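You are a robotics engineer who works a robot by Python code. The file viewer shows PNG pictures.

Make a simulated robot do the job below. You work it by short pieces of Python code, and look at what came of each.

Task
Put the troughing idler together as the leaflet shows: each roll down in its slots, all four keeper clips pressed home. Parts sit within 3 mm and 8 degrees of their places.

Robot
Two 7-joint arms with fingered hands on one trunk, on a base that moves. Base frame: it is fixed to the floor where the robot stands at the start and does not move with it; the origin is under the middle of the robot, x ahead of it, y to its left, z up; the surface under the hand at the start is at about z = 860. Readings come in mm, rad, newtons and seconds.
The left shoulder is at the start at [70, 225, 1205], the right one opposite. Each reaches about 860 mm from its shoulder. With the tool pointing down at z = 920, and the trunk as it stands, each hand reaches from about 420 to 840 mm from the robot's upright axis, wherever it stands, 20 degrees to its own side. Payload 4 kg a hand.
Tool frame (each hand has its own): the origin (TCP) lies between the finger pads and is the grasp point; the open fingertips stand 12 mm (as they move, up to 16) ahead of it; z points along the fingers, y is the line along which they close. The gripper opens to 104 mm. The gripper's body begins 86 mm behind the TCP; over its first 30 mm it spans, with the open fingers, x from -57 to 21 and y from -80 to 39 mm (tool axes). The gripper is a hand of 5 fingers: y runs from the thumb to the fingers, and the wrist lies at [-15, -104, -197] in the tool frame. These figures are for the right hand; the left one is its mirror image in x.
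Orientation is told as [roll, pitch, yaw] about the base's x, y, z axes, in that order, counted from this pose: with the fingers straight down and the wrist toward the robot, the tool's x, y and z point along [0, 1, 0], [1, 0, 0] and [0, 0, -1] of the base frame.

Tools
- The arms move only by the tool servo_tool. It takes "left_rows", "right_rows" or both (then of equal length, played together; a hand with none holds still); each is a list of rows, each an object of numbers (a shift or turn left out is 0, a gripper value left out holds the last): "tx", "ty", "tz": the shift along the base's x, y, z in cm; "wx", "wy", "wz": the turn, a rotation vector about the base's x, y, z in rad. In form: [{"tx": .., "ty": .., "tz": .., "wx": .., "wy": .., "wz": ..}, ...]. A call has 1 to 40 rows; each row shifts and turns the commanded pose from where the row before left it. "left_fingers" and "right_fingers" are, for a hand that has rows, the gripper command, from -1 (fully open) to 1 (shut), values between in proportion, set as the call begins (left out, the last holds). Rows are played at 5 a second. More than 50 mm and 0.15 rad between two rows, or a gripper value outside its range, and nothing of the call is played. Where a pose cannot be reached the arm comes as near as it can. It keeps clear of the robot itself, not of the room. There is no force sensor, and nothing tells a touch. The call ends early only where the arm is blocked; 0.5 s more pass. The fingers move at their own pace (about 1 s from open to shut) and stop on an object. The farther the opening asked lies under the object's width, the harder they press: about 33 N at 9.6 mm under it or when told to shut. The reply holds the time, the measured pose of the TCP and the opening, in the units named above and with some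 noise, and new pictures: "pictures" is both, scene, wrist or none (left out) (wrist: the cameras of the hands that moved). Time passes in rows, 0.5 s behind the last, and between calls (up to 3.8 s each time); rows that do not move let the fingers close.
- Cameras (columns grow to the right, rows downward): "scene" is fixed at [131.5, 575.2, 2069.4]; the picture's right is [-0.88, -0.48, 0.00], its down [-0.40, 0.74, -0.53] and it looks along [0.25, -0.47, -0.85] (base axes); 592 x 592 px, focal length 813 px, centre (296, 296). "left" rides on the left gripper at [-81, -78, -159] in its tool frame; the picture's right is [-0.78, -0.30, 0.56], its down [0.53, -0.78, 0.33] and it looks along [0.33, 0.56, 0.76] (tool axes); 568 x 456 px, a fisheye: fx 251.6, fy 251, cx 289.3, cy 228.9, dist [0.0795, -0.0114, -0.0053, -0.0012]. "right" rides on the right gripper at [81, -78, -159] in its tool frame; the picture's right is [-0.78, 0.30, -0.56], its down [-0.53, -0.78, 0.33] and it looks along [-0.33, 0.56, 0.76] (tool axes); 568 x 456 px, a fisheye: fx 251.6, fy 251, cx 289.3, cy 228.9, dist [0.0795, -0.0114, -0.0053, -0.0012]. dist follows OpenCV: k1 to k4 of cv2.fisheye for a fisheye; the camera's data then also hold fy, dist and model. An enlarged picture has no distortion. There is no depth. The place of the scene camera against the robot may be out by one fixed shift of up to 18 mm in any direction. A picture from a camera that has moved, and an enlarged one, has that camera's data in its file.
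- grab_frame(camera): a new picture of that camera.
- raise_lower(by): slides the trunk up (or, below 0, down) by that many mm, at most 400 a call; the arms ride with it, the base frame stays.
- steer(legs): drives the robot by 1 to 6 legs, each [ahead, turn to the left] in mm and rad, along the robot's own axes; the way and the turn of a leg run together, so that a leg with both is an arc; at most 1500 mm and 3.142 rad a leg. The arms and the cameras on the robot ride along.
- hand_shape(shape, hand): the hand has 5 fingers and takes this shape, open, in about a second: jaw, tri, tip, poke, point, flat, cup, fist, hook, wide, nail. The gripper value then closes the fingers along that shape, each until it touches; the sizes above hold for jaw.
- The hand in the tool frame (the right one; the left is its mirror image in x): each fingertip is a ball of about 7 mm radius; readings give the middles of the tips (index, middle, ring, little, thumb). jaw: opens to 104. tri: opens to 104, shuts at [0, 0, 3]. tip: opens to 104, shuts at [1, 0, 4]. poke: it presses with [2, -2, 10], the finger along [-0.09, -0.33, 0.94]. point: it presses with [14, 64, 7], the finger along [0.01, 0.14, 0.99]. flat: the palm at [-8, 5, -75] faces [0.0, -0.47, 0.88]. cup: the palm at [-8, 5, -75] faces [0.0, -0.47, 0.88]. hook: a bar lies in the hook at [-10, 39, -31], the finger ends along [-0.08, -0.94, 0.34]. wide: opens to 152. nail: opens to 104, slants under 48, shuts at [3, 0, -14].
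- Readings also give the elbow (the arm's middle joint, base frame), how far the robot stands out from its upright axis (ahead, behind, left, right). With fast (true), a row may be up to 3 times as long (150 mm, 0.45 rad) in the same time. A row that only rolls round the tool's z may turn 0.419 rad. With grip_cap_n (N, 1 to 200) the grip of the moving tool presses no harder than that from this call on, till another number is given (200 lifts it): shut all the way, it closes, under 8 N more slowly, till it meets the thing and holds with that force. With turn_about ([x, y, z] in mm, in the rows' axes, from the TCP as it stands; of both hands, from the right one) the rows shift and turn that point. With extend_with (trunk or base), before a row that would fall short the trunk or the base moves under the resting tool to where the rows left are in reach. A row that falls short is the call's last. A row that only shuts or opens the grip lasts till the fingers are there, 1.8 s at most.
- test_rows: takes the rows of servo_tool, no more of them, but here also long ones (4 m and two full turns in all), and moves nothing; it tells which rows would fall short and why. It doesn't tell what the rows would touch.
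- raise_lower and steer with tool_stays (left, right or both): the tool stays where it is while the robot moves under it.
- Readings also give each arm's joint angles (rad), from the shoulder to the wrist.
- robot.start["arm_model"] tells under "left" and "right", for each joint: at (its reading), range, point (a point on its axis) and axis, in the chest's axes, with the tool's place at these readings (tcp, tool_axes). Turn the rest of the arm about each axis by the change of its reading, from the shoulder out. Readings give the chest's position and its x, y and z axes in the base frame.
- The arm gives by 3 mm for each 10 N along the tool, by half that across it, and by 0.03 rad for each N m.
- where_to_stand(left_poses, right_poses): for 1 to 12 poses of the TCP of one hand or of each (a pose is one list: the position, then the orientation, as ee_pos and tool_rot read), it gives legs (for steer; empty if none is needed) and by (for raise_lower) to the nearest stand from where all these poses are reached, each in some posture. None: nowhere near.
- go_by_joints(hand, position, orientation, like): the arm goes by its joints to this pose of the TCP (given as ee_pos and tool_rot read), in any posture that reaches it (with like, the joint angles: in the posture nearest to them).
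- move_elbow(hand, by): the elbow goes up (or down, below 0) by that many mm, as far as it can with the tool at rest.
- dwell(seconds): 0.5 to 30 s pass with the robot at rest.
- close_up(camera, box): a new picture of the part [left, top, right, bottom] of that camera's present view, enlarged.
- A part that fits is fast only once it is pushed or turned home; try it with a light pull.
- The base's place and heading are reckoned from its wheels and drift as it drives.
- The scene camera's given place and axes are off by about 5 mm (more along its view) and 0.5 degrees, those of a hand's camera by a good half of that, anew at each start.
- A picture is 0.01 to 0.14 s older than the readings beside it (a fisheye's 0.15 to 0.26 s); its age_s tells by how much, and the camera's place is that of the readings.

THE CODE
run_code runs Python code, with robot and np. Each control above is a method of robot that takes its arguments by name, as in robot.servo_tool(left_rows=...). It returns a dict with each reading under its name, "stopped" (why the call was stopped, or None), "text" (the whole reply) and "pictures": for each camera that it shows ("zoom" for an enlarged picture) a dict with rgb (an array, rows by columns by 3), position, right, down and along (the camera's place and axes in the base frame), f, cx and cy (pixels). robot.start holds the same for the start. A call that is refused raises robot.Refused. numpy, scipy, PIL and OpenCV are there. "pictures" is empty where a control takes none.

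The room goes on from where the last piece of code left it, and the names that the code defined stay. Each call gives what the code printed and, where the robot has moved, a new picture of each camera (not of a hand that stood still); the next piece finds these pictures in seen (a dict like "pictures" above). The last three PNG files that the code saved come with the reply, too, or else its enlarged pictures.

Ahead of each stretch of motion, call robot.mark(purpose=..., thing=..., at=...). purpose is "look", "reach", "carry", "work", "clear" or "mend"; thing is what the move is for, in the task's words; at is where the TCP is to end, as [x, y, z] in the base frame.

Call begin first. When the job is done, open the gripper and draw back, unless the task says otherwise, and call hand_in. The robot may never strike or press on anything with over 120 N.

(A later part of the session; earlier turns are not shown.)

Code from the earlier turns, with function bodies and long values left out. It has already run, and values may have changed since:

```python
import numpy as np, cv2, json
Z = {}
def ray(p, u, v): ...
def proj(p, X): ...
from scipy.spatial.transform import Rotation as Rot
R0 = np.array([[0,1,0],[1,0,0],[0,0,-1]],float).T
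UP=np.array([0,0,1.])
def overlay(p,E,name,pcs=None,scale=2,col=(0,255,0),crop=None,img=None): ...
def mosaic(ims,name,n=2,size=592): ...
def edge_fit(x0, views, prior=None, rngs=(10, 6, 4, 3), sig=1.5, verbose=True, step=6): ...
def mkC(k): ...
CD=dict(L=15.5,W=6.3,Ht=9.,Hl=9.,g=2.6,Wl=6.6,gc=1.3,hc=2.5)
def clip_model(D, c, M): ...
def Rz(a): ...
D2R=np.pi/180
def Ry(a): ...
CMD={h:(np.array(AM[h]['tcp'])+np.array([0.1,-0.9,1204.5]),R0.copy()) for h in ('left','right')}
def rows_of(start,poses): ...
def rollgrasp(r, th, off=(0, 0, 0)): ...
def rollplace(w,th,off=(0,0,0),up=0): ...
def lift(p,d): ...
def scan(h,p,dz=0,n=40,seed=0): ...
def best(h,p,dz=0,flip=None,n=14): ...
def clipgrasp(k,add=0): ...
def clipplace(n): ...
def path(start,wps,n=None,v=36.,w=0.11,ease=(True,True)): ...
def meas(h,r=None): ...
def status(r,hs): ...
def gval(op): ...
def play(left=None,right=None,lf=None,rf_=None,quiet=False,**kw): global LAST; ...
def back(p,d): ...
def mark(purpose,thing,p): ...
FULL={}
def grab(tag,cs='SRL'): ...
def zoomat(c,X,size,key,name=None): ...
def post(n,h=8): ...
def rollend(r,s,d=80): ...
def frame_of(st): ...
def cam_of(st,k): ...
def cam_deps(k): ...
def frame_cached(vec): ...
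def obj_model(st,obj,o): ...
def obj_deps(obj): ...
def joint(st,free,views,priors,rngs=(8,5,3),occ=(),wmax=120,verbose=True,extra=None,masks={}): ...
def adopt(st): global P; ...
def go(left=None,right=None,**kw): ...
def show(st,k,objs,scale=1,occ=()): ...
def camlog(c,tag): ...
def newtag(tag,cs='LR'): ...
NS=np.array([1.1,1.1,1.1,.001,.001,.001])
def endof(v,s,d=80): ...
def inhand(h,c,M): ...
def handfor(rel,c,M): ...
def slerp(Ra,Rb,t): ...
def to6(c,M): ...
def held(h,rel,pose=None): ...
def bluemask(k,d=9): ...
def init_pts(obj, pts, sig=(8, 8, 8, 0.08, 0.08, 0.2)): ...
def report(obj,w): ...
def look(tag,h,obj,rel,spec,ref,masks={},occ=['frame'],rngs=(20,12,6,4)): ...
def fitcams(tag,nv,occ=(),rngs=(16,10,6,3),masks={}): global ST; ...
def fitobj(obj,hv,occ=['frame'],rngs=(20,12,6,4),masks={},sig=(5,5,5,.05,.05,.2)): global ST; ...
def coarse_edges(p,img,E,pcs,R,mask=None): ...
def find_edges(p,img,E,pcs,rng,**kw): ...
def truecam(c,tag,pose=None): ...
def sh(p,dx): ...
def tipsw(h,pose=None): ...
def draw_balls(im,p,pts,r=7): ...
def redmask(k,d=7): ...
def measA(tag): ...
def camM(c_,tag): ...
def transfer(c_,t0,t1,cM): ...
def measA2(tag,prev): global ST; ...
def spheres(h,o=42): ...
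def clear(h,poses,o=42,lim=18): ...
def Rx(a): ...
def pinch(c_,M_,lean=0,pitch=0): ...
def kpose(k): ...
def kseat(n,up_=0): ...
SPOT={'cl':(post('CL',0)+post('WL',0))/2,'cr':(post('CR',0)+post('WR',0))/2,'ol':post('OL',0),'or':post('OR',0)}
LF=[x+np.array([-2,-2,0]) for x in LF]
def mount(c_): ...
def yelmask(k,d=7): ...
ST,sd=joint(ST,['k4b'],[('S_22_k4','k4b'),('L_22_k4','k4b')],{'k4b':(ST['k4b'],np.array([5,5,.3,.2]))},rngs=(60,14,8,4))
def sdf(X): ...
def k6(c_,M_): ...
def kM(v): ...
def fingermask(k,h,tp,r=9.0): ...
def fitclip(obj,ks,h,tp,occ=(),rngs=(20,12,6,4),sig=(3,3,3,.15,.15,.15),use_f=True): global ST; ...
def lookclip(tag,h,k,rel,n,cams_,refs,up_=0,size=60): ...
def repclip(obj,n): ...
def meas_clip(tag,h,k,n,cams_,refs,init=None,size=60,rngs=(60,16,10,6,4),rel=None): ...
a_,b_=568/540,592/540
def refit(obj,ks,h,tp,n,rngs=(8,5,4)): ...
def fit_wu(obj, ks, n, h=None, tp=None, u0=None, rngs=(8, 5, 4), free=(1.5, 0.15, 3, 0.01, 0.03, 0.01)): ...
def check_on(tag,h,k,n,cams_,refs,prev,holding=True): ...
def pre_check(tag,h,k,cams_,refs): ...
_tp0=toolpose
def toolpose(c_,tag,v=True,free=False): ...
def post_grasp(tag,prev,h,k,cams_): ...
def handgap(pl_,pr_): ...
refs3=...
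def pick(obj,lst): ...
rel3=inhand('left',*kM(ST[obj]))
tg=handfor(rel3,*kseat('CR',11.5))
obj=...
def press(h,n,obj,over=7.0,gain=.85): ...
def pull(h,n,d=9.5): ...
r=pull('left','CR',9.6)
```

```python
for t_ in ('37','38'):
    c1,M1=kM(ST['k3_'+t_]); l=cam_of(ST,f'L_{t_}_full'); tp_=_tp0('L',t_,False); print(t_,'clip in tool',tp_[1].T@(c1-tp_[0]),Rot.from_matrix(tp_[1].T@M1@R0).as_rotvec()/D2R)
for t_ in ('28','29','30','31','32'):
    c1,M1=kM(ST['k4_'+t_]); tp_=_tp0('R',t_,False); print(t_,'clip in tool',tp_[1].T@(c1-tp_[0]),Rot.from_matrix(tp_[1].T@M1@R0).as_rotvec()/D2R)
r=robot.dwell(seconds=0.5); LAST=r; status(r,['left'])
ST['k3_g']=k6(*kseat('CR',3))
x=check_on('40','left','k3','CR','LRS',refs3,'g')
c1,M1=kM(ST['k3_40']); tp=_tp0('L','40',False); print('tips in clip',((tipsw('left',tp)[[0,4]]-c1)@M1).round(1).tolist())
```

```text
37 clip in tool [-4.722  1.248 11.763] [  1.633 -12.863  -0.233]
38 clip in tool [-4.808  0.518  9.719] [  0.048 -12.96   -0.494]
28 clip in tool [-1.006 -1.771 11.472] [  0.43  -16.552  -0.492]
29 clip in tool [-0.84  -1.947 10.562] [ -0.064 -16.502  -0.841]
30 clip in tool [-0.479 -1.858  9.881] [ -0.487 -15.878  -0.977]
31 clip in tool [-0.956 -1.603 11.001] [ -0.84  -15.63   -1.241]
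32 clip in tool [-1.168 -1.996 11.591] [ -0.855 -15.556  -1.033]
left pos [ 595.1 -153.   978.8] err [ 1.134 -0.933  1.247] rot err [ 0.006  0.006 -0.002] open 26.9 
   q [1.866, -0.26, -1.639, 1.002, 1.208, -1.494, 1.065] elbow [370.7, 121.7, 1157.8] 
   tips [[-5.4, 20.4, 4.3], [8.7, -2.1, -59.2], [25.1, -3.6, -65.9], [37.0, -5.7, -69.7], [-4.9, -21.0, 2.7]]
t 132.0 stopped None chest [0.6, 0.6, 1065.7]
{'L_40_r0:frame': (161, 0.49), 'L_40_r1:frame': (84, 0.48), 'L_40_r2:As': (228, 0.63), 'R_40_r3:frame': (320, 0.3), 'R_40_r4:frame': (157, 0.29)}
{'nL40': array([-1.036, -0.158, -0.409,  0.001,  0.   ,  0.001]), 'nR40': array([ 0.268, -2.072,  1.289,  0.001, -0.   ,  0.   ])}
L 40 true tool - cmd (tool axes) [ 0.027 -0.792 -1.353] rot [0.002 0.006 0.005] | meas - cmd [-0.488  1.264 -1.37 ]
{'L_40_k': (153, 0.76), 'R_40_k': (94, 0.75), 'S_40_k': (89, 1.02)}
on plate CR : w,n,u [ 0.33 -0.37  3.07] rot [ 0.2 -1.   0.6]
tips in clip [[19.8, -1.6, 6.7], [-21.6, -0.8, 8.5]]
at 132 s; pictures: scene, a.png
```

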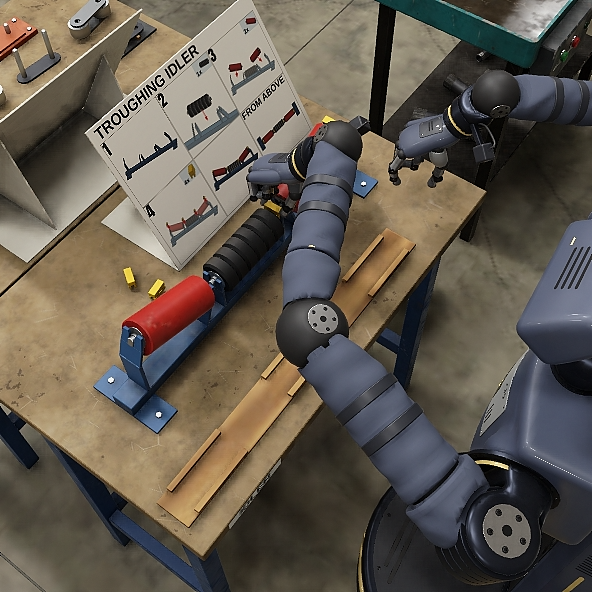

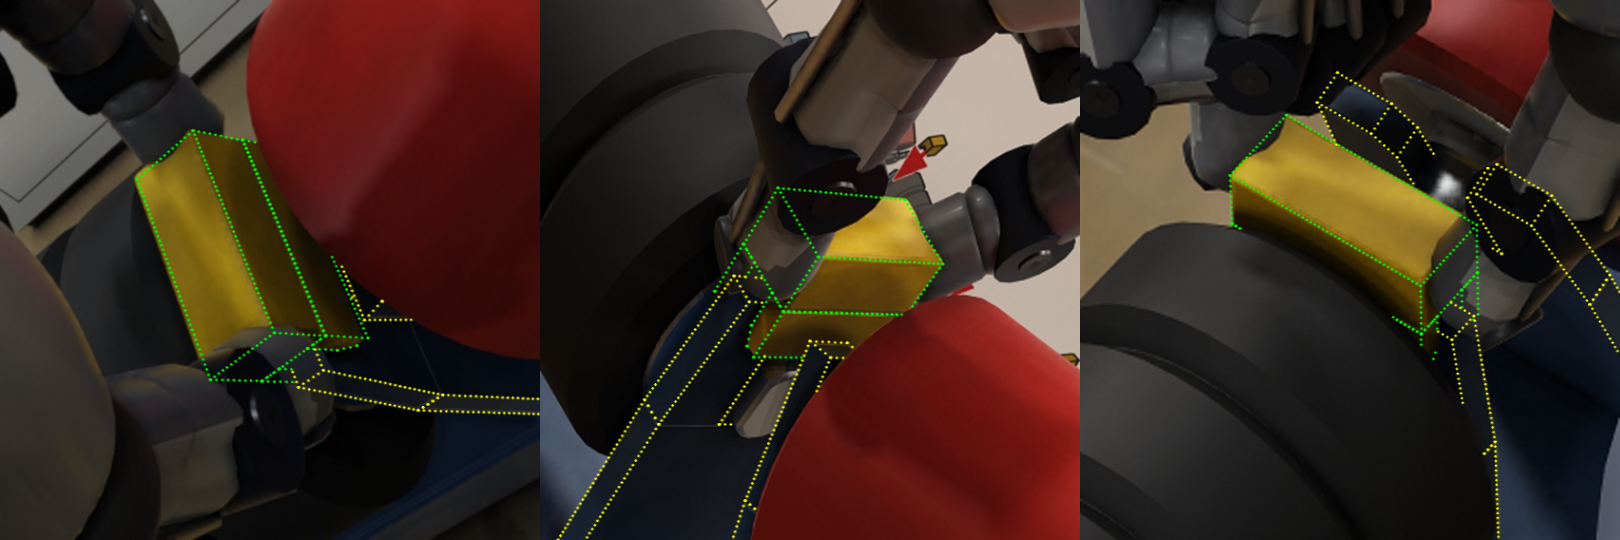

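```python
c0,M0=kseat('CR'); p0=CMD['left']
tg=(p0[0]+M0@np.array([-.2,.3,-3.07-10.5]),p0[1]); mark('work','keeper clip',tg)
r=go(path(p0,[tg],v=4)+[tg]*3)
x=check_on('41','left','k3','CR','LRS',refs3,'home')
c1,M1=kM(ST['k3_41']); tp=_tp0('L','41',False); print('tips in clip',((tipsw('left',tp)[[0,4]]-c1)@M1).round(1).tolist())
```

```text
left pos [ 592.9 -151.8  973.4] err [-0.905 -0.056  9.417] rot err [-0.001 -0.009 -0.001] open 27.9 
   q [1.854, -0.253, -1.644, 1.019, 1.189, -1.487, 1.086] elbow [372.7, 121.8, 1153.5] 
   tips [[-4.8, 19.8, 3.6], [8.7, -2.1, -59.2], [25.1, -3.6, -65.9], [37.0, -5.7, -69.7], [-4.0, -19.9, 2.8]]
t 133.8 stopped None chest [-0.2, -0.6, 1067.0]
{'L_41_r0:frame': (170, 0.46), 'L_41_r1:frame': (90, 0.41), 'L_41_r2:As': (229, 0.49), 'R_41_r3:frame': (286, 1.06), 'R_41_r4:frame': (154, 0.27)}
{'nL41': array([-0.949,  1.185,  0.64 ,  0.001, -0.001,  0.002]), 'nR41': array([-0.076, -0.382,  0.413,  0.001,  0.   , -0.002])}
L 41 true tool - cmd (tool axes) [ 1.83  -0.985 -9.398] rot [-0.008 -0.     0.001] | meas - cmd [ 1.918 -0.75  -9.234]
{'L_41_k': (140, 0.69), 'R_41_k': (28, 1.46), 'S_41_k': (54, 1.16)}
on plate CR : w,n,u [ 0.33 -0.08  0.18] rot [ 0.  -1.4  0.6]
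tips in clip [[18.7, -1.2, 5.2], [-20.9, 0.1, 6.2]]
at 134 s; pictures: scene, left, a.png
```

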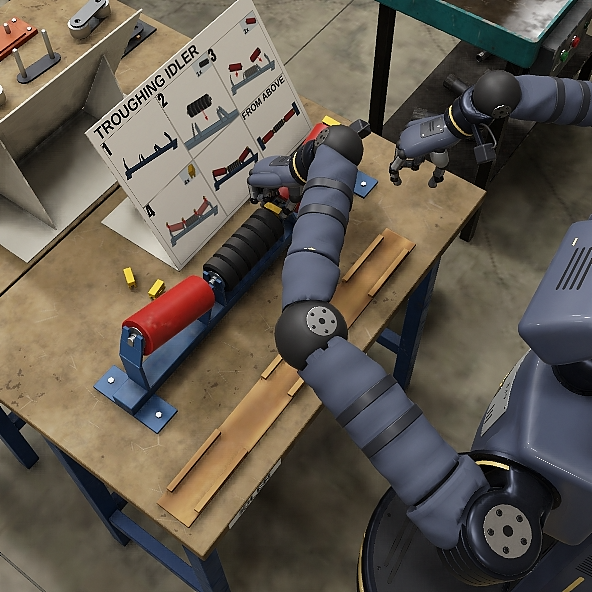

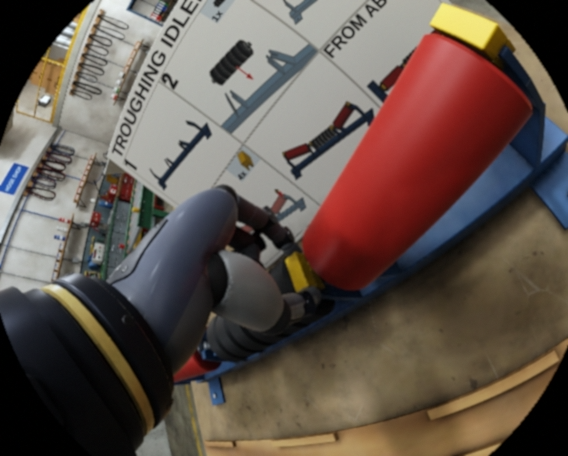

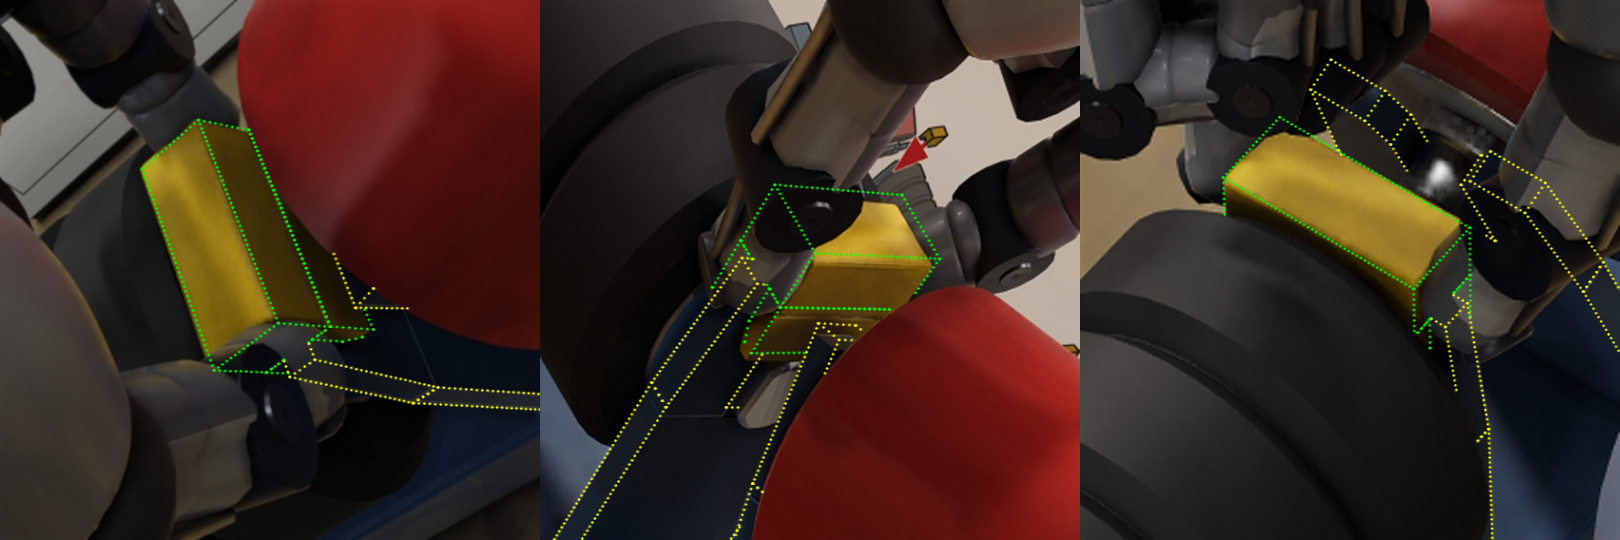

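```python
p0=CMD['left']; tg=(p0[0]+M0[:,2]*12.4,p0[1]); mark('work','keeper clip',tg)
r=go([(p0[0]+(tg[0]-p0[0])*t,p0[1]) for t in (.4,.75,.92,1,1,1,1)])
def fitcams(tag,nv,occ=(),rngs=(16,10,6,3),masks={}):
    global ST
    fr_=sorted(set('n'+k[0]+tag for k,o in nv if k[0]!='S'))
    if rngs[0]==20: rngs=(50,)+tuple(rngs[1:])
    ST,_=joint(ST,fr_,[v for v in nv if v[0][0]!='S'],{k:(np.zeros(6),NS*1.5) for k in fr_},rngs=rngs,occ=occ,masks=masks); print({k:ST[k] for k in fr_})
x=check_on('42','left','k3','CR','LRS',refs3,'home')
c1,M1=kM(ST['k3_42']); tp=_tp0('L','42',False); print('tips in clip',((tipsw('left',tp)[[0,4]]-c1)@M1).round(1).tolist())
```

```text
left pos [ 593.9 -152.5  975.6] err [ 0.095 -0.756 -0.783] rot err [ 0.007  0.003 -0.003] open 26.7 
   q [1.857, -0.255, -1.635, 1.012, 1.196, -1.497, 1.07] elbow [371.6, 122.0, 1153.2] 
   tips [[-4.6, 19.3, 3.4], [8.7, -2.1, -59.2], [25.1, -3.6, -65.9], [37.0, -5.7, -69.7], [-5.0, -20.3, 3.5]]
t 135.3 stopped None chest [0.9, -1.9, 1065.7]
{'L_42_r0:frame': (159, 0.42), 'L_42_r1:frame': (88, 0.36), 'L_42_r2:As': (230, 0.5), 'R_42_r3:frame': (302, 0.45), 'R_42_r4:frame': (166, 0.4)}
{'nL42': array([-0.828,  0.733,  0.014,  0.   , -0.001,  0.001]), 'nR42': array([ 0.22 , -1.386, -0.183, -0.   , -0.001, -0.001])}
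L 42 true tool - cmd (tool axes) [-0.028 -0.785  0.613] rot [0.001 0.004 0.005] | meas - cmd [-0.893  0.18   0.603]
{'L_42_k': (147, 0.53), 'R_42_k': (86, 1.0), 'S_42_k': (56, 1.13)}
on plate CR : w,n,u [ 0.24 -0.07  0.12] rot [ 0.1 -0.7  0.5]
tips in clip [[18.6, -0.7, 7.7], [-21.0, -0.3, 7.5]]
at 135 s; pictures: scene, a.png
```

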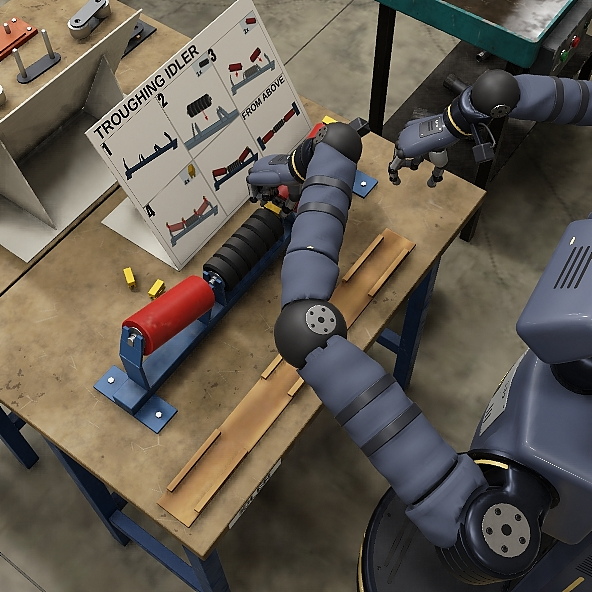

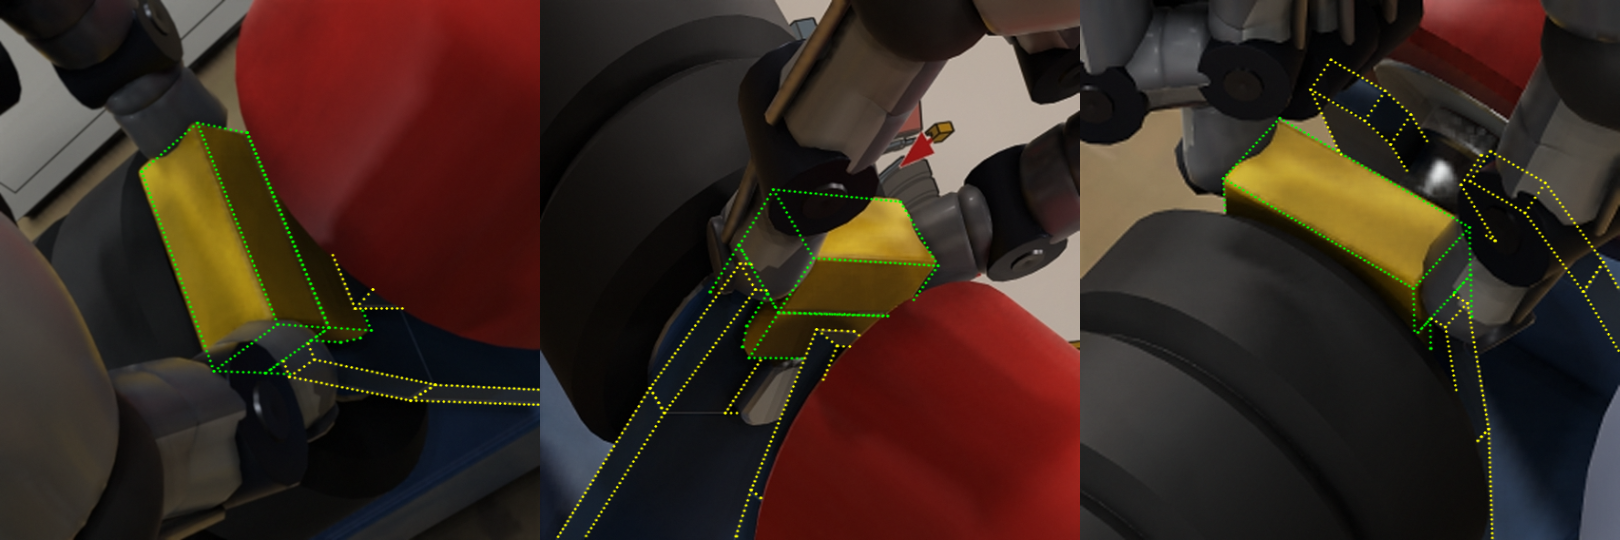

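```python
def inimg(c_,k,tags,ref):
    # clip's place in the hand camera's own frame, from that camera alone
    pr_,Mr=camM(c_,ref); cr,Mk=kM(ST[f'{k}_{ref}']); cl,Ml=Mr.T@(cr-pr_),Mr.T@Mk
    for t_ in tags:
        key=f'{c_}_{t_}_k'; p=cam_of(ST,key); p0_,M0_=camM(c_,t_)
        def f(x):
            E,pcs=clip_model(CD,p0_+M0_@(cl+Ml@x[:3]),M0_@Ml@Rot.from_rotvec(x[3:]).as_matrix()); 
            return p,E,pcs,np.arange(len(E))<12
        x=edge_fit(np.zeros(6),[(key,f,yelmask(key,8))],prior=lambda x:x/np.array([1,.05,2,.01,.02,.02]),rngs=(14,8,5,4),verbose=False)
        tp_=_tp0(c_,t_,False)
        print(t_,'clip rel. to hand (w,n,u)',x[:3].round(2),'rot',(x[3:]/D2R).round(1))
inimg('L','k3',['37','38','39','40','41','42'],'37'); inimg('R','k4',['28','29','30','31','32'],'28')
ims=[]
for t_ in ['38','39','40','41','42']:
    ims.append(cv2.resize(Z[f'L_{t_}_full']['rgb'][225:325,255:355],(400,400),interpolation=cv2.INTER_CUBIC))
mosaic(ims,'a',n=5,size=400)
```

```text
37 clip rel. to hand (w,n,u) [-0.21 -0.03  0.24] rot [ 1.5 -0.3  0.3]
38 clip rel. to hand (w,n,u) [ 0.04 -0.01  1.62] rot [ 0.1 -0.1  0.3]
39 clip rel. to hand (w,n,u) [ 0.35 -0.   -0.36] rot [-0.2 -0.2  1.6]
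40 clip rel. to hand (w,n,u) [ 0.32 -0.02 -0.16] rot [ 0.5 -0.7  2.2]
41 clip rel. to hand (w,n,u) [ 0.32 -0.    2.43] rot [ 1.5 -0.3  1. ]
42 clip rel. to hand (w,n,u) [ 0.52 -0.01 -0.42] rot [ 0.2 -1.   1.6]
28 clip rel. to hand (w,n,u) [-0.1   0.09  1.01] rot [ 1.2  2.1 -0.4]
29 clip rel. to hand (w,n,u) [-0.58  0.05  2.27] rot [-0.6  2.1 -0.6]
30 clip rel. to hand (w,n,u) [-0.12  0.05  2.38] rot [ 0.1  0.8 -0.5]
31 clip rel. to hand (w,n,u) [-0.66  0.06  2.31] rot [-0.3  1.2 -0.5]
32 clip rel. to hand (w,n,u) [-1.04  0.06  1.67] rot [-0.  -0.1 -0.4]
at 135 s; pictures: a.png
```

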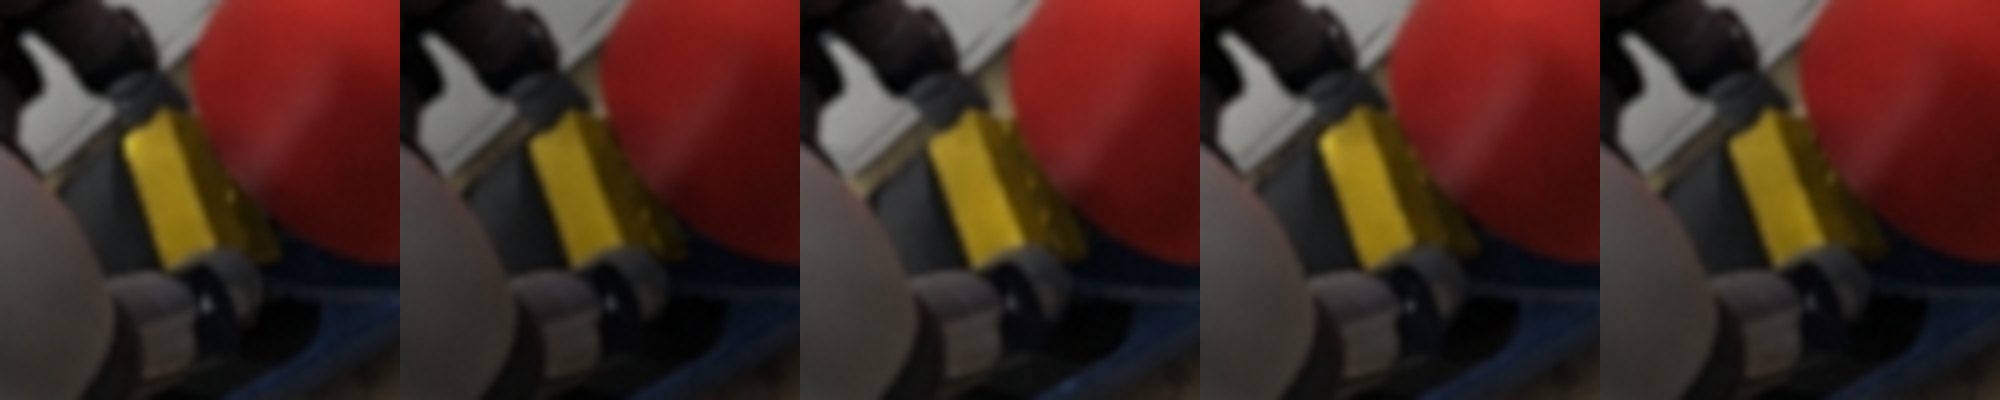

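```python
p0=CMD['left']; tg=(p0[0]+M0[:,2]*1.7,p0[1]); mark('work','keeper clip',tg)
r=go([tg]*4)
x=check_on('43','left','k3','CR','LRS',refs3,'home')
```

```text
left pos [ 594.1 -152.4  976. ] err [ 0.295 -0.656 -2.083] rot err [ 0.007  0.003 -0.003] open 26.6 
   q [1.859, -0.255, -1.635, 1.012, 1.197, -1.497, 1.068] elbow [371.6, 122.0, 1153.2] 
   tips [[-4.6, 19.3, 3.4], [8.7, -2.1, -59.2], [25.1, -3.6, -65.9], [37.0, -5.7, -69.7], [-5.0, -20.3, 3.5]]
t 136.2 stopped None chest [1.1, -2.0, 1065.7]
{'L_43_r0:frame': (162, 0.41), 'L_43_r1:frame': (87, 0.32), 'L_43_r2:As': (230, 0.52), 'R_43_r3:frame': (305, 0.44), 'R_43_r4:frame': (167, 0.37)}
{'nL43': array([-0.673,  0.835,  0.024,  0.001, -0.001,  0.001]), 'nR43': array([ 0.14 , -1.417, -0.315, -0.   , -0.001, -0.001])}
L 43 true tool - cmd (tool axes) [-0.2   -0.628  1.928] rot [0.002 0.005 0.006] | meas - cmd [-1.059  0.347  1.901]
{'L_43_k': (144, 0.61), 'R_43_k': (90, 0.85), 'S_43_k': (57, 0.88)}
on plate CR : w,n,u [ 0.19 -0.1   0.09] rot [ 0.3 -0.   0.7]
at 136 s; pictures: scene, a.png
```

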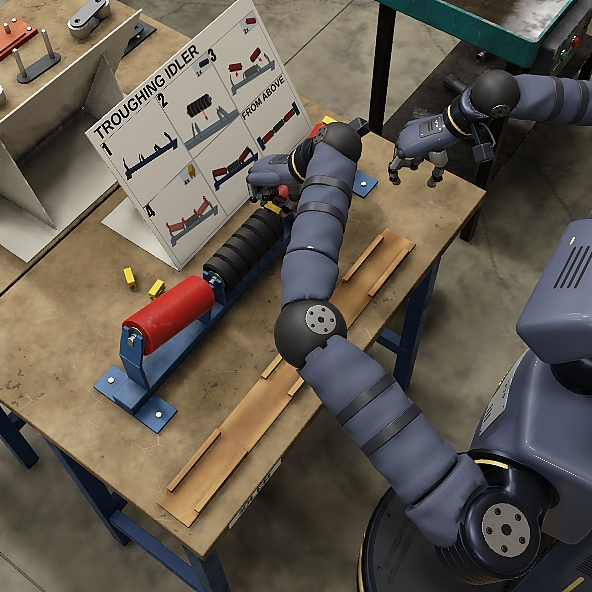

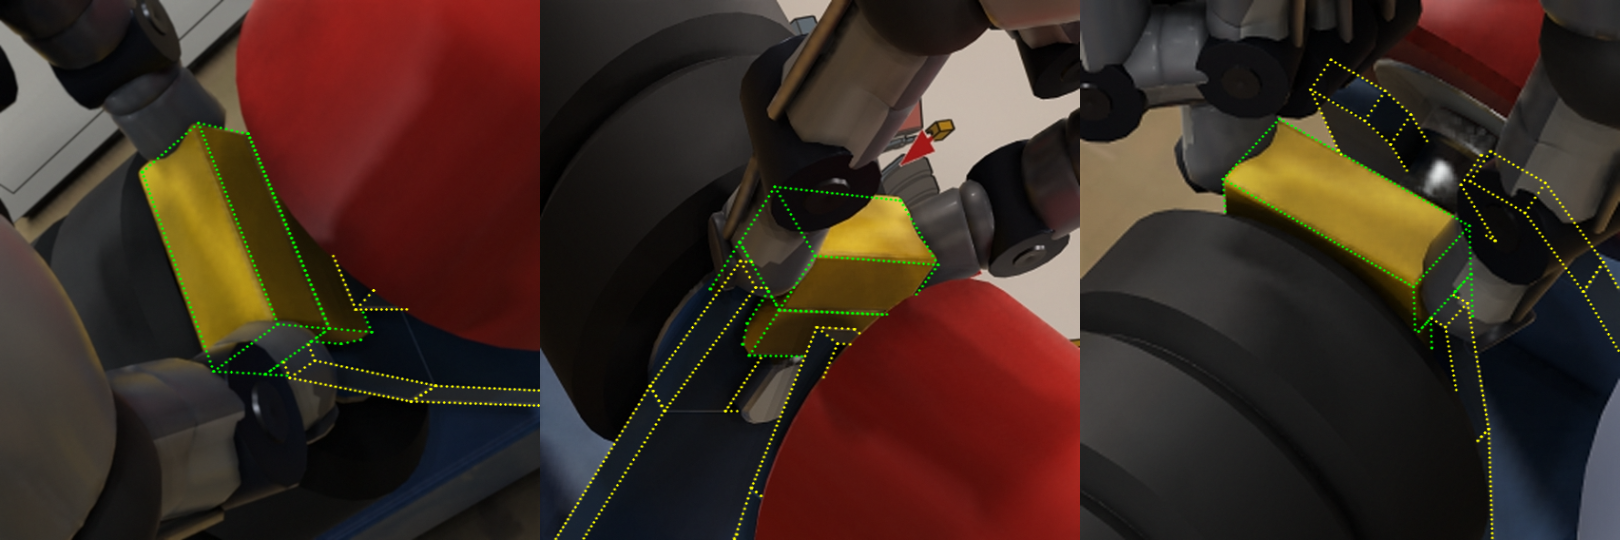

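```python
ST['k3s']=ST['k3_43'].copy()
zoomat('L',kseat('OR')[0],42,'L_43_o'); zoomat('R',kseat('OR')[0]-UP*5,55,'R_43_o'); zoomat('S',kseat('OR')[0],55,'S_43_o')
ks=[k for k in ('L_43_o','R_43_o','S_43_o','L_43_r1') if k in Z]
x=fit_wu('k4s',ks,'OR',rngs=(12,8,5,4),free=(1.5,.4,3,.03,.03,.03))
mosaic([show(ST,k_,['k4s','frame'],occ=['As']) for k_ in ks]+[Z[k]['rgb'] for k in ks],'a',n=len(ks),size=480)
```

```text
{'L_43_o': (141, 0.7), 'R_43_o': (197, 0.59), 'S_43_o': (65, 0.36), 'L_43_r1': (110, 0.76)}
on plate OR : w,n,u [-0.03 -0.08  0.51] rot [-0.5 -0.2 -1. ]
at 136 s; pictures: a.png
```

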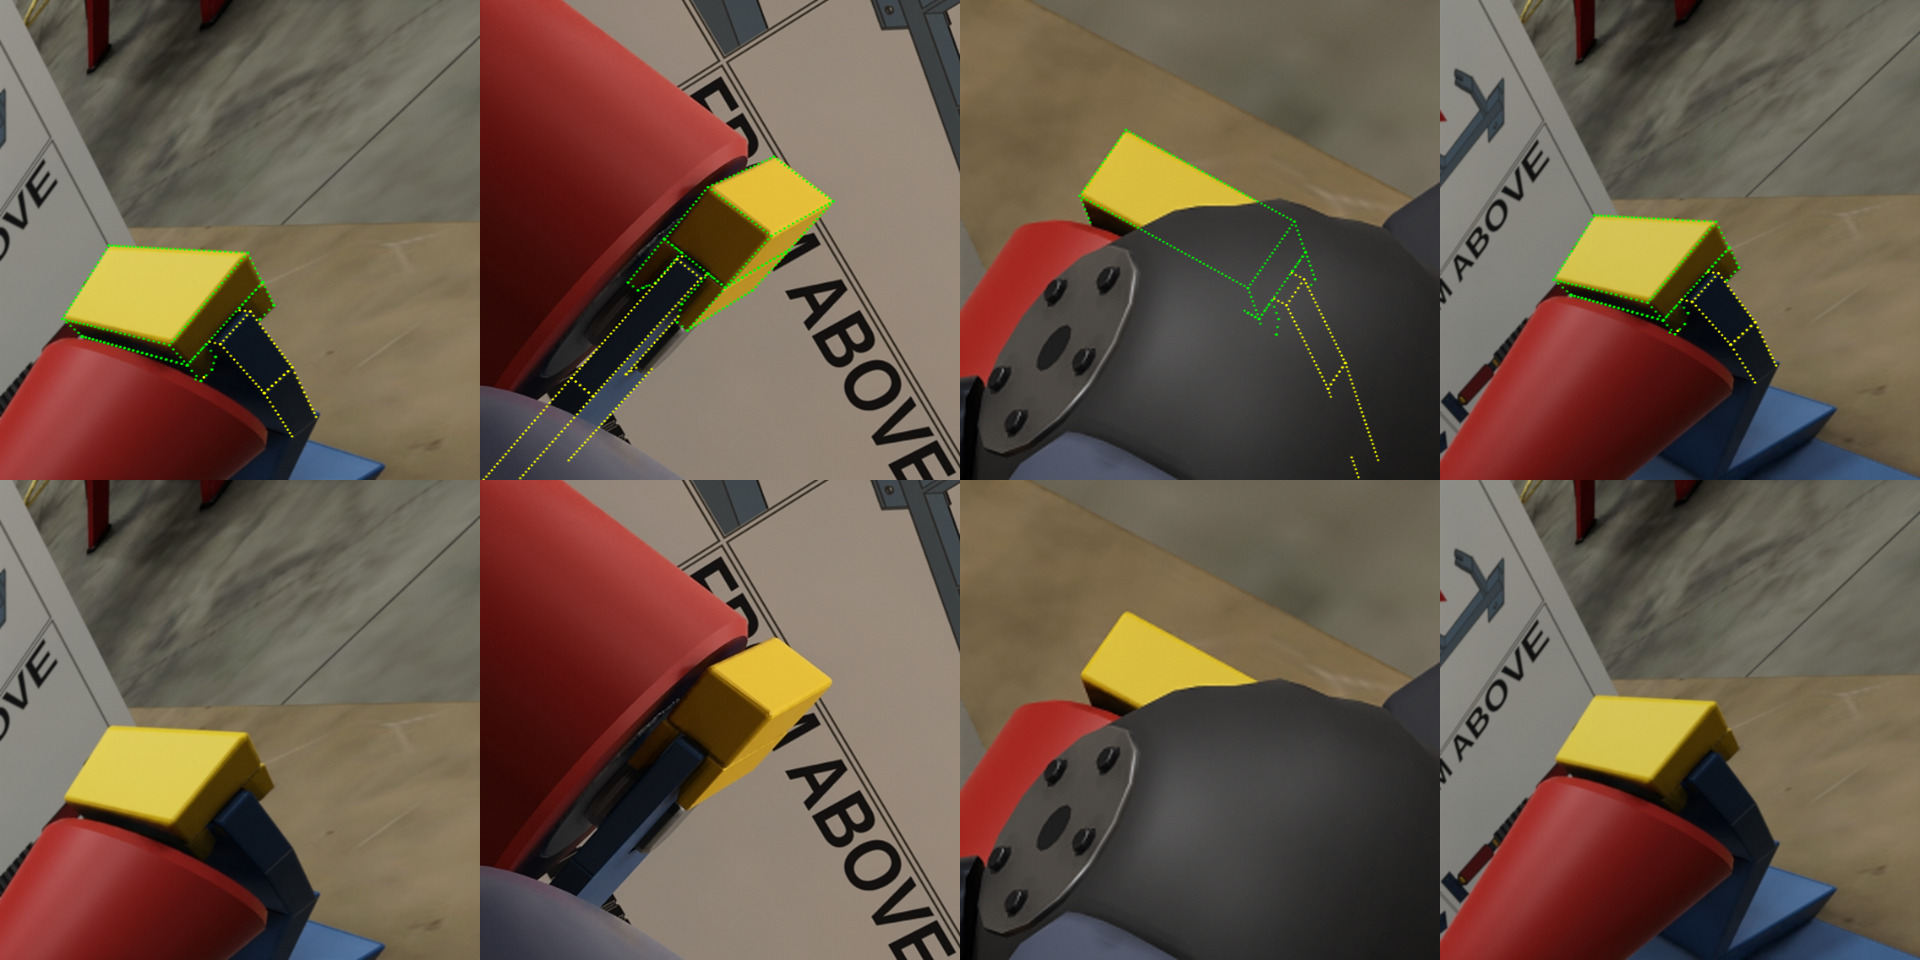

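```python
tp=_tp0('L','42',False); p=cam_of(ST,'S_42_k')
for (u,v),xs in (((163,83),(17,19)),((20,103),(33,35))):
    o_,d_=ray(p,u*b_,v*b_); o_=tp[1].T@(o_-tp[0]); d_=tp[1].T@d_
    print([(o_+d_*(x_-o_[0])/d_[0]).round(1) for x_ in xs])
zoomat('S',CMD['left'][0]+UP*35,130,'S_43_h'); zoomat('R',CMD['left'][0]+UP*35,130,'R_43_h')
def draw_model(k,h,tp,o=27):
    im=Z[k]['rgb'].copy(); p=cam_of(ST,k)
    for g,(Cc,rr) in spheres(h,o).items():
        for X,r_ in zip(Cc@tp[1].T+tp[0],rr): draw_balls(im,p,[X],r_)
    return im
tp=_tp0('L','43',False)
mosaic([draw_model(k,'left',tp) for k in ('S_43_h','R_43_h')]+[Z[k]['rgb'] for k in ('S_43_h','R_43_h')],'a',size=640)
for l in (-8,-5,-2):
    g=pinch(*kpose('k2'),l); print(l,'pick',clear('left',[lift(g,z) for z in (0,10,25,50,80,120,160)],42,lim=22))
    q_=pinch(*kseat('CL'),l+2.5); q_=(q_[0]+q_[1][:,0]*4.8,q_[1]); print('    place',{k:v for k,v in clear('left',q_,27).items() if k[:4] in('curl','cam-','palm')})
for l in (-5,0,8):
    g=pinch(*kpose('k1'),l); print(l,'k1 pick',clear('left',[lift(g,z) for z in (0,10,25,50,80,120,160,200)],42,lim=30))
```

```text
[array([ 17. ,   6.3, -29.5]), array([ 19. ,   5.1, -31.5])]
[array([ 33. ,  17.3, -29.2]), array([ 35. ,  16. , -31.3])]
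-8 pick {'itip-table': 8.6, 'itip-leaflet': 21.6, 'ttip-table': 9.6, 'index-table': 16.6, 'index-leaflet': 9.2, 'curl-leaflet': 15.0, 'thumb-table': 17.5}
    place {'curl-Bs': 5.8}
-5 pick {'itip-table': 8.6, 'itip-leaflet': 21.6, 'ttip-table': 9.6, 'index-table': 16.6, 'index-leaflet': 10.3, 'curl-leaflet': 15.0, 'thumb-table': 17.5, 'cam-Bs': 16.0}
    place {'curl-Bs': 8.5}
-2 pick {'itip-table': 8.6, 'itip-leaflet': 21.6, 'ttip-table': 9.6, 'index-table': 16.6, 'index-leaflet': 11.1, 'curl-leaflet': 15.1, 'thumb-table': 17.6, 'cam-Bs': 10.3}
    place {'curl-Bs': 10.8}
-5 k1 pick {'itip-table': 8.6, 'ttip-table': 9.6, 'index-table': 16.6, 'thumb-table': 17.5}
0 k1 pick {'itip-table': 8.6, 'ttip-table': 9.6, 'index-table': 16.6, 'thumb-table': 17.6, 'index-leaflet': 27.2}
8 k1 pick {'itip-table': 8.6, 'ttip-table': 9.6, 'index-table': 16.4, 'index-leaflet': 19.4, 'thumb-table': 17.5, 'palm-leaflet': 27.3}
at 136 s; pictures: a.png
```

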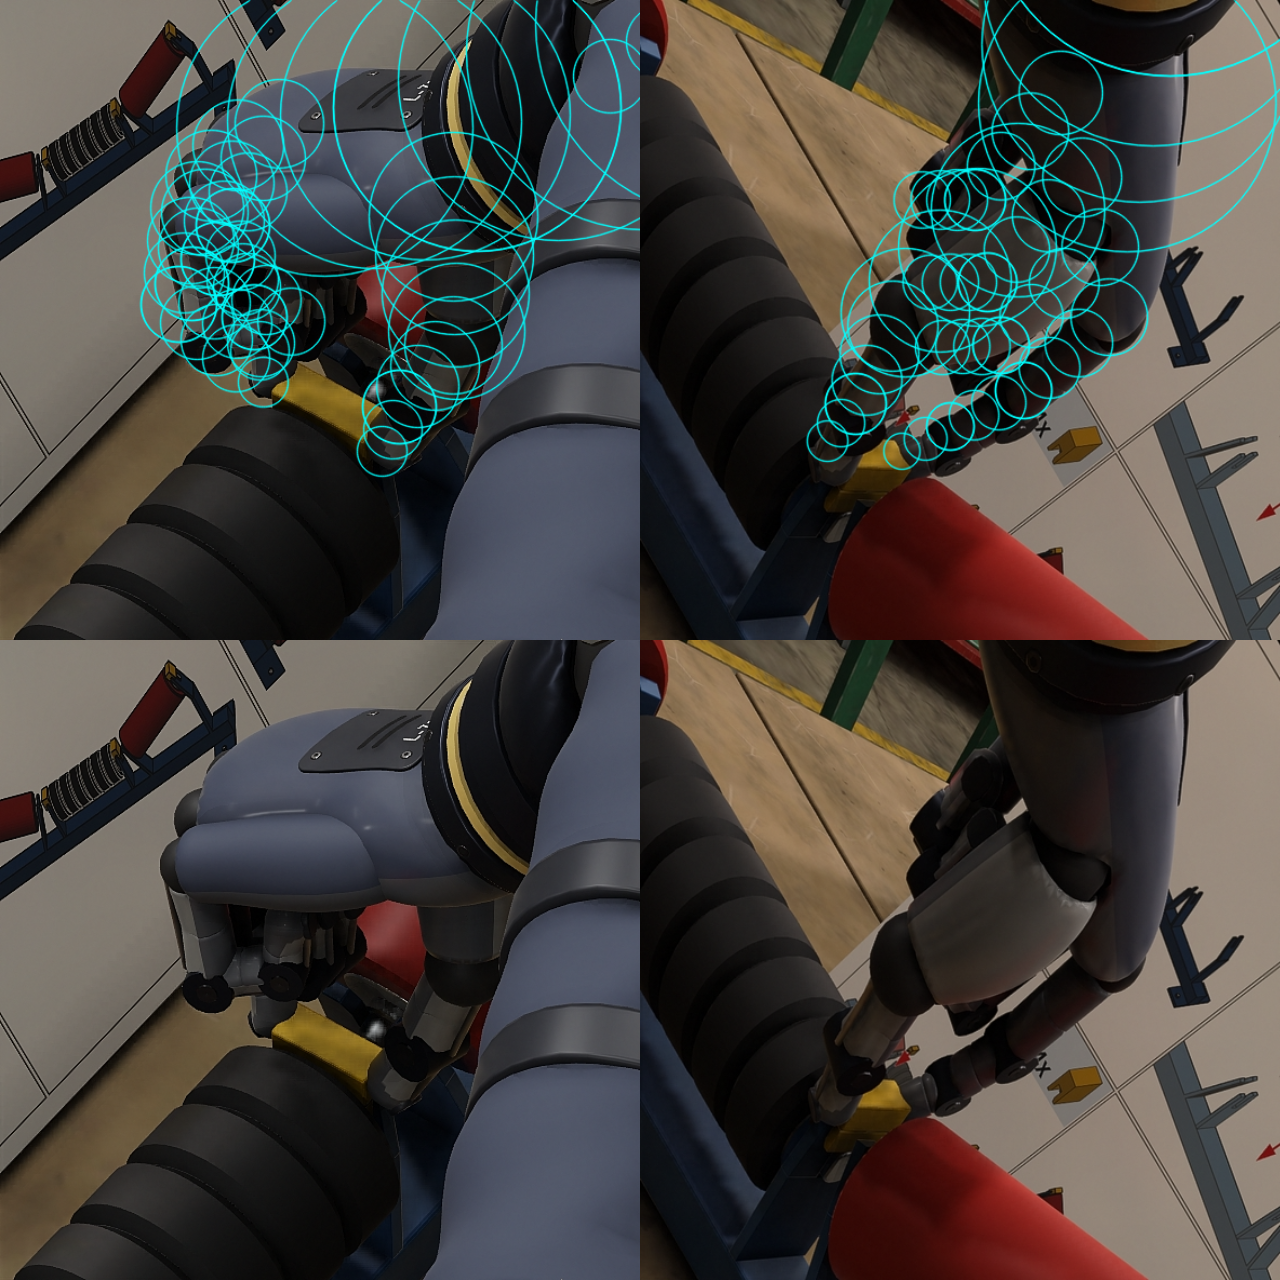

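```python
DX=90.
def simcam(c_,pose):
    t,Mm=mount(c_); p=dict(FULL[c_]); p['position']=pose[0]+pose[1]@t; p['right'],p['down'],p['along']=(pose[1]@Mm).T; return p
CHZ=-139
for pos,yaw,pit in (((410,-330,965),25,0),((470,-260,1000),25,-10),((470,-240,1000),30,-12),((480,-220,1010),30,-15),((480,-220,1030),20,-15)):
    pose=(np.array(pos,float),Rz(yaw*D2R)@Ry(pit*D2R)@R0); p=simcam('R',pose)
    print(pos,yaw,pit,'CL',proj(p,kseat('CL')[0]).round(),'OL',proj(p,kseat('OL')[0]).round(),clear('right',pose,46,lim=45),best('right',sh(pose,DX),CHZ,True),'gap',handgap([pinch(*kseat('CL'),0)],pose))
g2=pinch(*kpose('k2'),-4); g1=pinch(*kpose('k1'),-3)
for nm,p in (('k2',g2),('k2 hi',lift(g2,130)),('k1',g1),('k1 hi',lift(g1,130)),('CL',pinch(*kseat('CL'),0)),('OL',pinch(*kseat('OL',30),0))): print(nm,best('left',sh(p,DX),CHZ,False))
```

```text
(410, -330, 965) 25 0 CL [239.   9.] OL [216. -62.] {} (0.0, 0.04, array([-0.35,  1.21,  1.02,  2.47, -1.46,  1.61, -2.88]), array([  45., -540.,  967.])) gap 242.0
(470, -260, 1000) 25 -10 CL [208.  79.] OL [183.  -7.] {} (0.0, 0.03, array([ 0.39,  1.36,  0.23,  2.48, -1.61,  1.39, -2.62]), array([ 112., -550., 1013.])) gap 158.3
(470, -240, 1000) 30 -12 CL [227.  98.] OL [206.  12.] {} (0.0, 0.02, array([ 0.46,  1.35,  0.14,  2.5 , -1.6 ,  1.33, -2.66]), array([ 119., -548., 1011.])) gap 140.7
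(480, -220, 1010) 30 -15 CL [221. 118.] OL [199.  29.] {} (0.0, 0.01, array([ 0.83,  1.43, -0.28,  2.51, -1.64,  1.19, -2.57]), array([ 121., -552., 1045.])) gap 119.3
(480, -220, 1030) 20 -15 CL [187. 119.] OL [154.  25.] {} (4.0, 0.01, array([ 1.6 ,  1.41, -0.96,  2.51, -1.67,  1.3 , -2.33]), array([ 139., -549., 1079.])) gap 114.6
k2 (0.0, 0.59, array([ 1.43,  0.25, -1.19,  0.88,  1.81, -1.42, -0.94]), array([ 392.,  288., 1029.]))
k2 hi (0.0, 0.51, array([ 1.77,  0.21, -1.48,  0.73,  2.17, -1.49, -0.94]), array([ 390.,  272., 1133.]))
k1 (0.0, 0.74, array([ 1.48,  0.34, -1.35,  1.1 ,  1.43, -1.05,  0.05]), array([ 387.,  315., 1041.]))
k1 hi (0.0, 0.67, array([ 1.66,  0.27, -1.23,  0.98,  1.49, -1.28,  0.01]), array([ 391.,  294., 1102.]))
CL (0.0, 0.63, array([ 1.94,  0.42, -1.66,  1.87,  1.28, -1.38,  1.37]), array([ 359.,  341., 1175.]))
OL (0.0, 0.57, array([ 2.33,  0.61, -1.93,  1.83,  1.47, -1.43,  0.92]), array([ 279.,  397., 1255.]))
at 136 s; pictures: none, as the robot has not moved
```

```python
DX=75.
print('right after ride',clear('right',lift(CMD['right'],[DX,0,0]),46,lim=45))
c0,M0=kseat('CR'); p0=CMD['left']; p1=(p0[0]-UP*2.5,p0[1])
hi2=sh(lift(g2,138),DX)
pl=path(p1,[lift(p1,24),(np.array([603,-125,1030.]),slerp(p1[1],hi2[1],.15)),(np.array([630,-25,1035.]),slerp(p1[1],hi2[1],.8)),hi2],v=32,w=.125)
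print(len(pl),clear('left',pl[2:]+[lift(hi2,[d,0,0]) for d in (25,50,75)],44,lim=30))
t=robot.test_rows(left_rows=rows_of(p0,[p1]+pl))['text']; print(t)
if t.startswith('every row'):
    mark('clear','keeper clip',lift(p1,24))
    play([p1],lf=gval(43),quiet=True)
    mark('reach','keeper clip',lift(hi2,[DX,0,0]))
    r=play(pl)
```

```text
right after ride {'itip-As': 35.6, 'itip-OR': 37.9, 'itip-beam': 32.0, 'index-As': 8.5, 'index-OR': 24.9, 'index-beam': 23.8, 'curl-As': 11.7, 'curl-OR': 17.1, 'curl-beam': 26.5, 'palm-As': 39.5, 'palm-OR': 36.8}
15 {'ttip-Bs': 16.9, 'thumb-Bs': 22.8}
every row is in reach
left fingertips at the last pose, as now bent (base frame): [[644.0, 11.0, 1016.0], [661.0, 33.0, 1078.0], [678.0, 36.0, 1084.0], [690.0, 38.0, 1087.0], [643.0, 52.0, 1017.0]]
left pos [ 648.    31.2 1020.2] err [-1.035 -0.145  1.223] rot err [-0.003 -0.004 -0.003] open 41.6 
   q [1.709, 0.093, -1.136, 0.531, 1.854, -1.641, -0.981] elbow [394.6, 237.5, 1120.8] 
   tips [[-0.5, 28.7, 4.5], [9.2, -3.8, -47.0], [24.8, -6.9, -56.3], [35.5, -7.6, -62.0], [-1.2, -30.2, 2.8]]
t 141.8 stopped None chest [-0.2, 0.3, 1065.8]
at 142 s; pictures: scene, left
```

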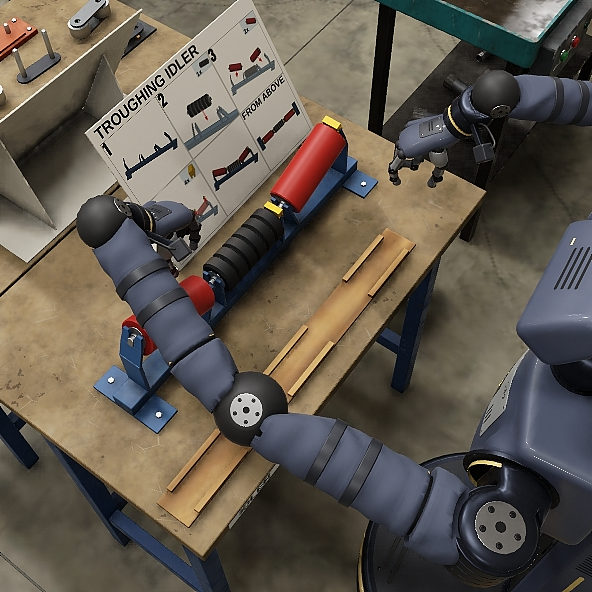

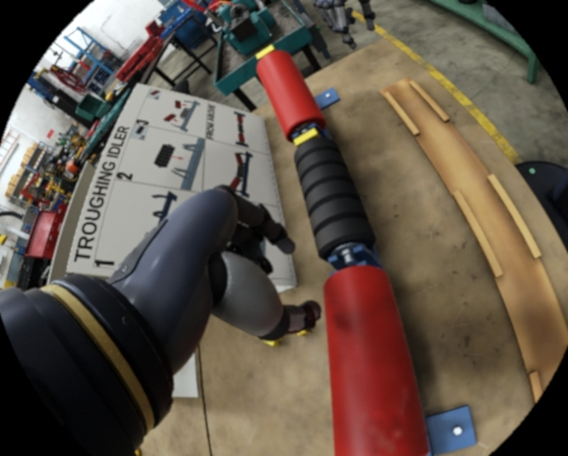

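```python
t=robot.test_rows(right_rows=[{'tx':-2.5}]*3+[{'tx':-1}])['text']; print(t)
if t.startswith('every row'):
    mark('reach','keeper clip',lift(hi2,[DX,0,0]))
    b0=np.array(LAST['robot x, y, heading'])
    r=robot.steer(legs=[[DX,0]],tool_stays='right'); LAST=r; print(r['text'])
```

```text
every row is in reach
right fingertips at the last pose, as now bent (base frame): [[352.0, -318.0, 961.0], [326.0, -341.0, 1013.0], [329.0, -357.0, 1020.0], [332.0, -368.0, 1026.0], [297.0, -343.0, 962.0]]
time: 144.3
left_ee_pos: [722.5, 30.8, 1019.9]
left_tool_rot: [-0.066, -0.003, -1.545]
left_opening: 41.6
left_shape: tip
left_fingertips: [[-0.5, 28.7, 4.5], [9.2, -3.8, -47.0], [24.8, -6.9, -56.3], [35.5, -7.6, -62.0], [-1.2, -30.2, 2.8]]
left_joint angles: [1.714, 0.091, -1.136, 0.525, 1.854, -1.646, -0.981]
left_elbow: [470.0, 235.0, 1117.1]
right_ee_pos: [408.2, -333.2, 963.8]
right_tool_rot: [0.001, 0.004, 0.434]
right_opening: 45.0
right_shape: tip
right_fingertips: [[0.0, 29.9, 4.0], [-9.2, -2.5, -47.8], [-24.8, -7.0, -55.8], [-36.3, -8.8, -61.7], [1.2, -31.0, 3.5]]
right_joint angles: [1.639, 1.845, -1.192, 2.429, -1.358, 1.239, -2.944]
right_elbow: [68.9, -547.1, 1064.5]
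trunk travel left (down, up): [-557.0, 383.0]
robot x, y, heading: [70.5, -1.9, 0.002]
stands out: [725.0, 270.0, 313.0, 619.0]
chest position: [73.0, -0.3, 1061.1]
chest axes: [[1.0, -0.0026, -0.0002], [0.0026, 1.0, 0.0001], [0.0002, -0.0001, 1.0]]
at 144 s; pictures: scene, left
```

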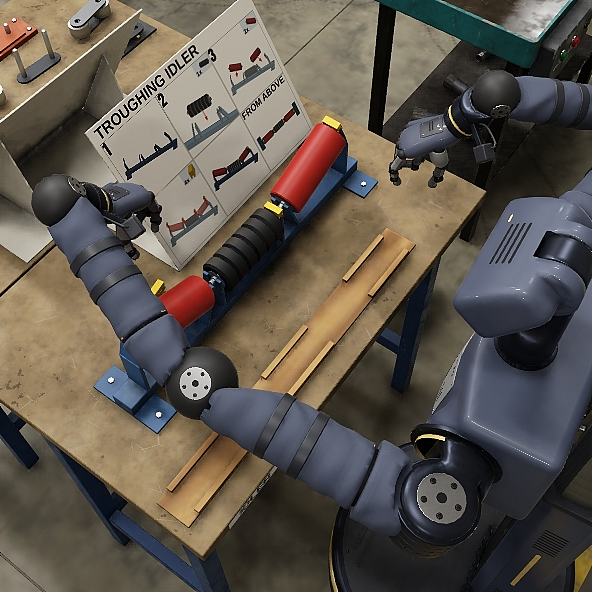

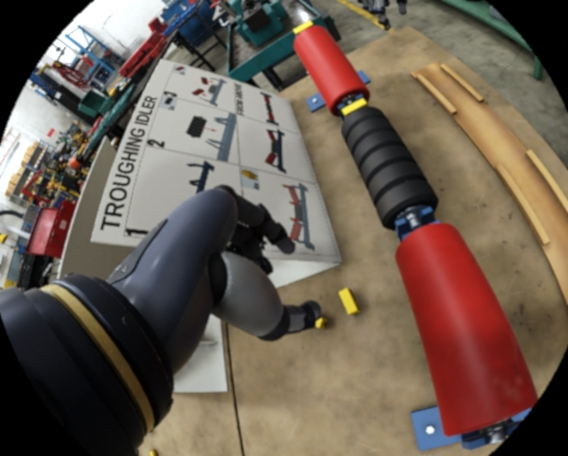

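```python
CMD['left']=meas('left'); CMD['right']=meas('right')
grab('44'); newtag('44')
zoomat('L',SPOT['cl'],70,'L_44_cl'); zoomat('L',ST['k2'][:3],50,'L_44_k2'); zoomat('L',SPOT['cr'],70,'L_44_cr'); zoomat('L',endof(ST['Bs'],-1,30),120,'L_44_B'); zoomat('L',LF[0]+[25,-5,45],130,'L_44_lf'); zoomat('S',ST['k2'][:3],50,'S_44_k2'); zoomat('S',kseat('CR')[0],55,'S_44_k3')
fitcams('44',[('L_44_cl','frame'),('L_44_k2','k2'),('L_44_cr','frame'),('L_44_B','Bs'),('L_44_cl','Cs')],occ=['Cs','As','Bs','frame'],rngs=(60,10,6,3),masks={'L_44_B':redmask('L_44_B',20)})
tp=toolpose('L','44')
x=fit_wu('k3s',['S_44_k3','L_44_cr'],'CR',free=(1.5,.4,3,.03,.03,.03))
lfE=np.array([[LF[0],LF[2]],[LF[0],LF[1]]])
mosaic([show(ST,'L_44_cl',['frame','Cs','Bs']),show(ST,'L_44_k2',['k2']),show(ST,'S_44_k2',['k2']),overlay(cam_of(ST,'L_44_lf'),lfE,None,scale=1),show(ST,'S_44_k3',['k3s','frame'],occ=['Cs','As']),show(ST,'L_44_cr',['k3s','frame'],occ=['Cs','As'])],'a',n=3,size=500)
```

```text
{'L_44_cl:frame': (161, 0.43), 'L_44_k2:k2': (259, 1.14), 'L_44_cr:frame': (160, 0.78), 'L_44_B:Bs': (214, 0.76), 'L_44_cl:Cs': (232, 0.29)}
{'nL44': array([-0.733,  0.121,  0.339, -0.002, -0.001,  0.001])}
L 44 true tool - cmd (tool axes) [-1.663  0.328 -1.173] rot [ 0.002  0.    -0.   ] | meas - cmd [0. 0. 0.]
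{'S_44_k3': (173, 0.35), 'L_44_cr': (111, 0.45)}
on plate CR : w,n,u [ 0.15 -0.4   0.34] rot [-3.2 -0.3  1.6]
at 144 s; pictures: a.png
```

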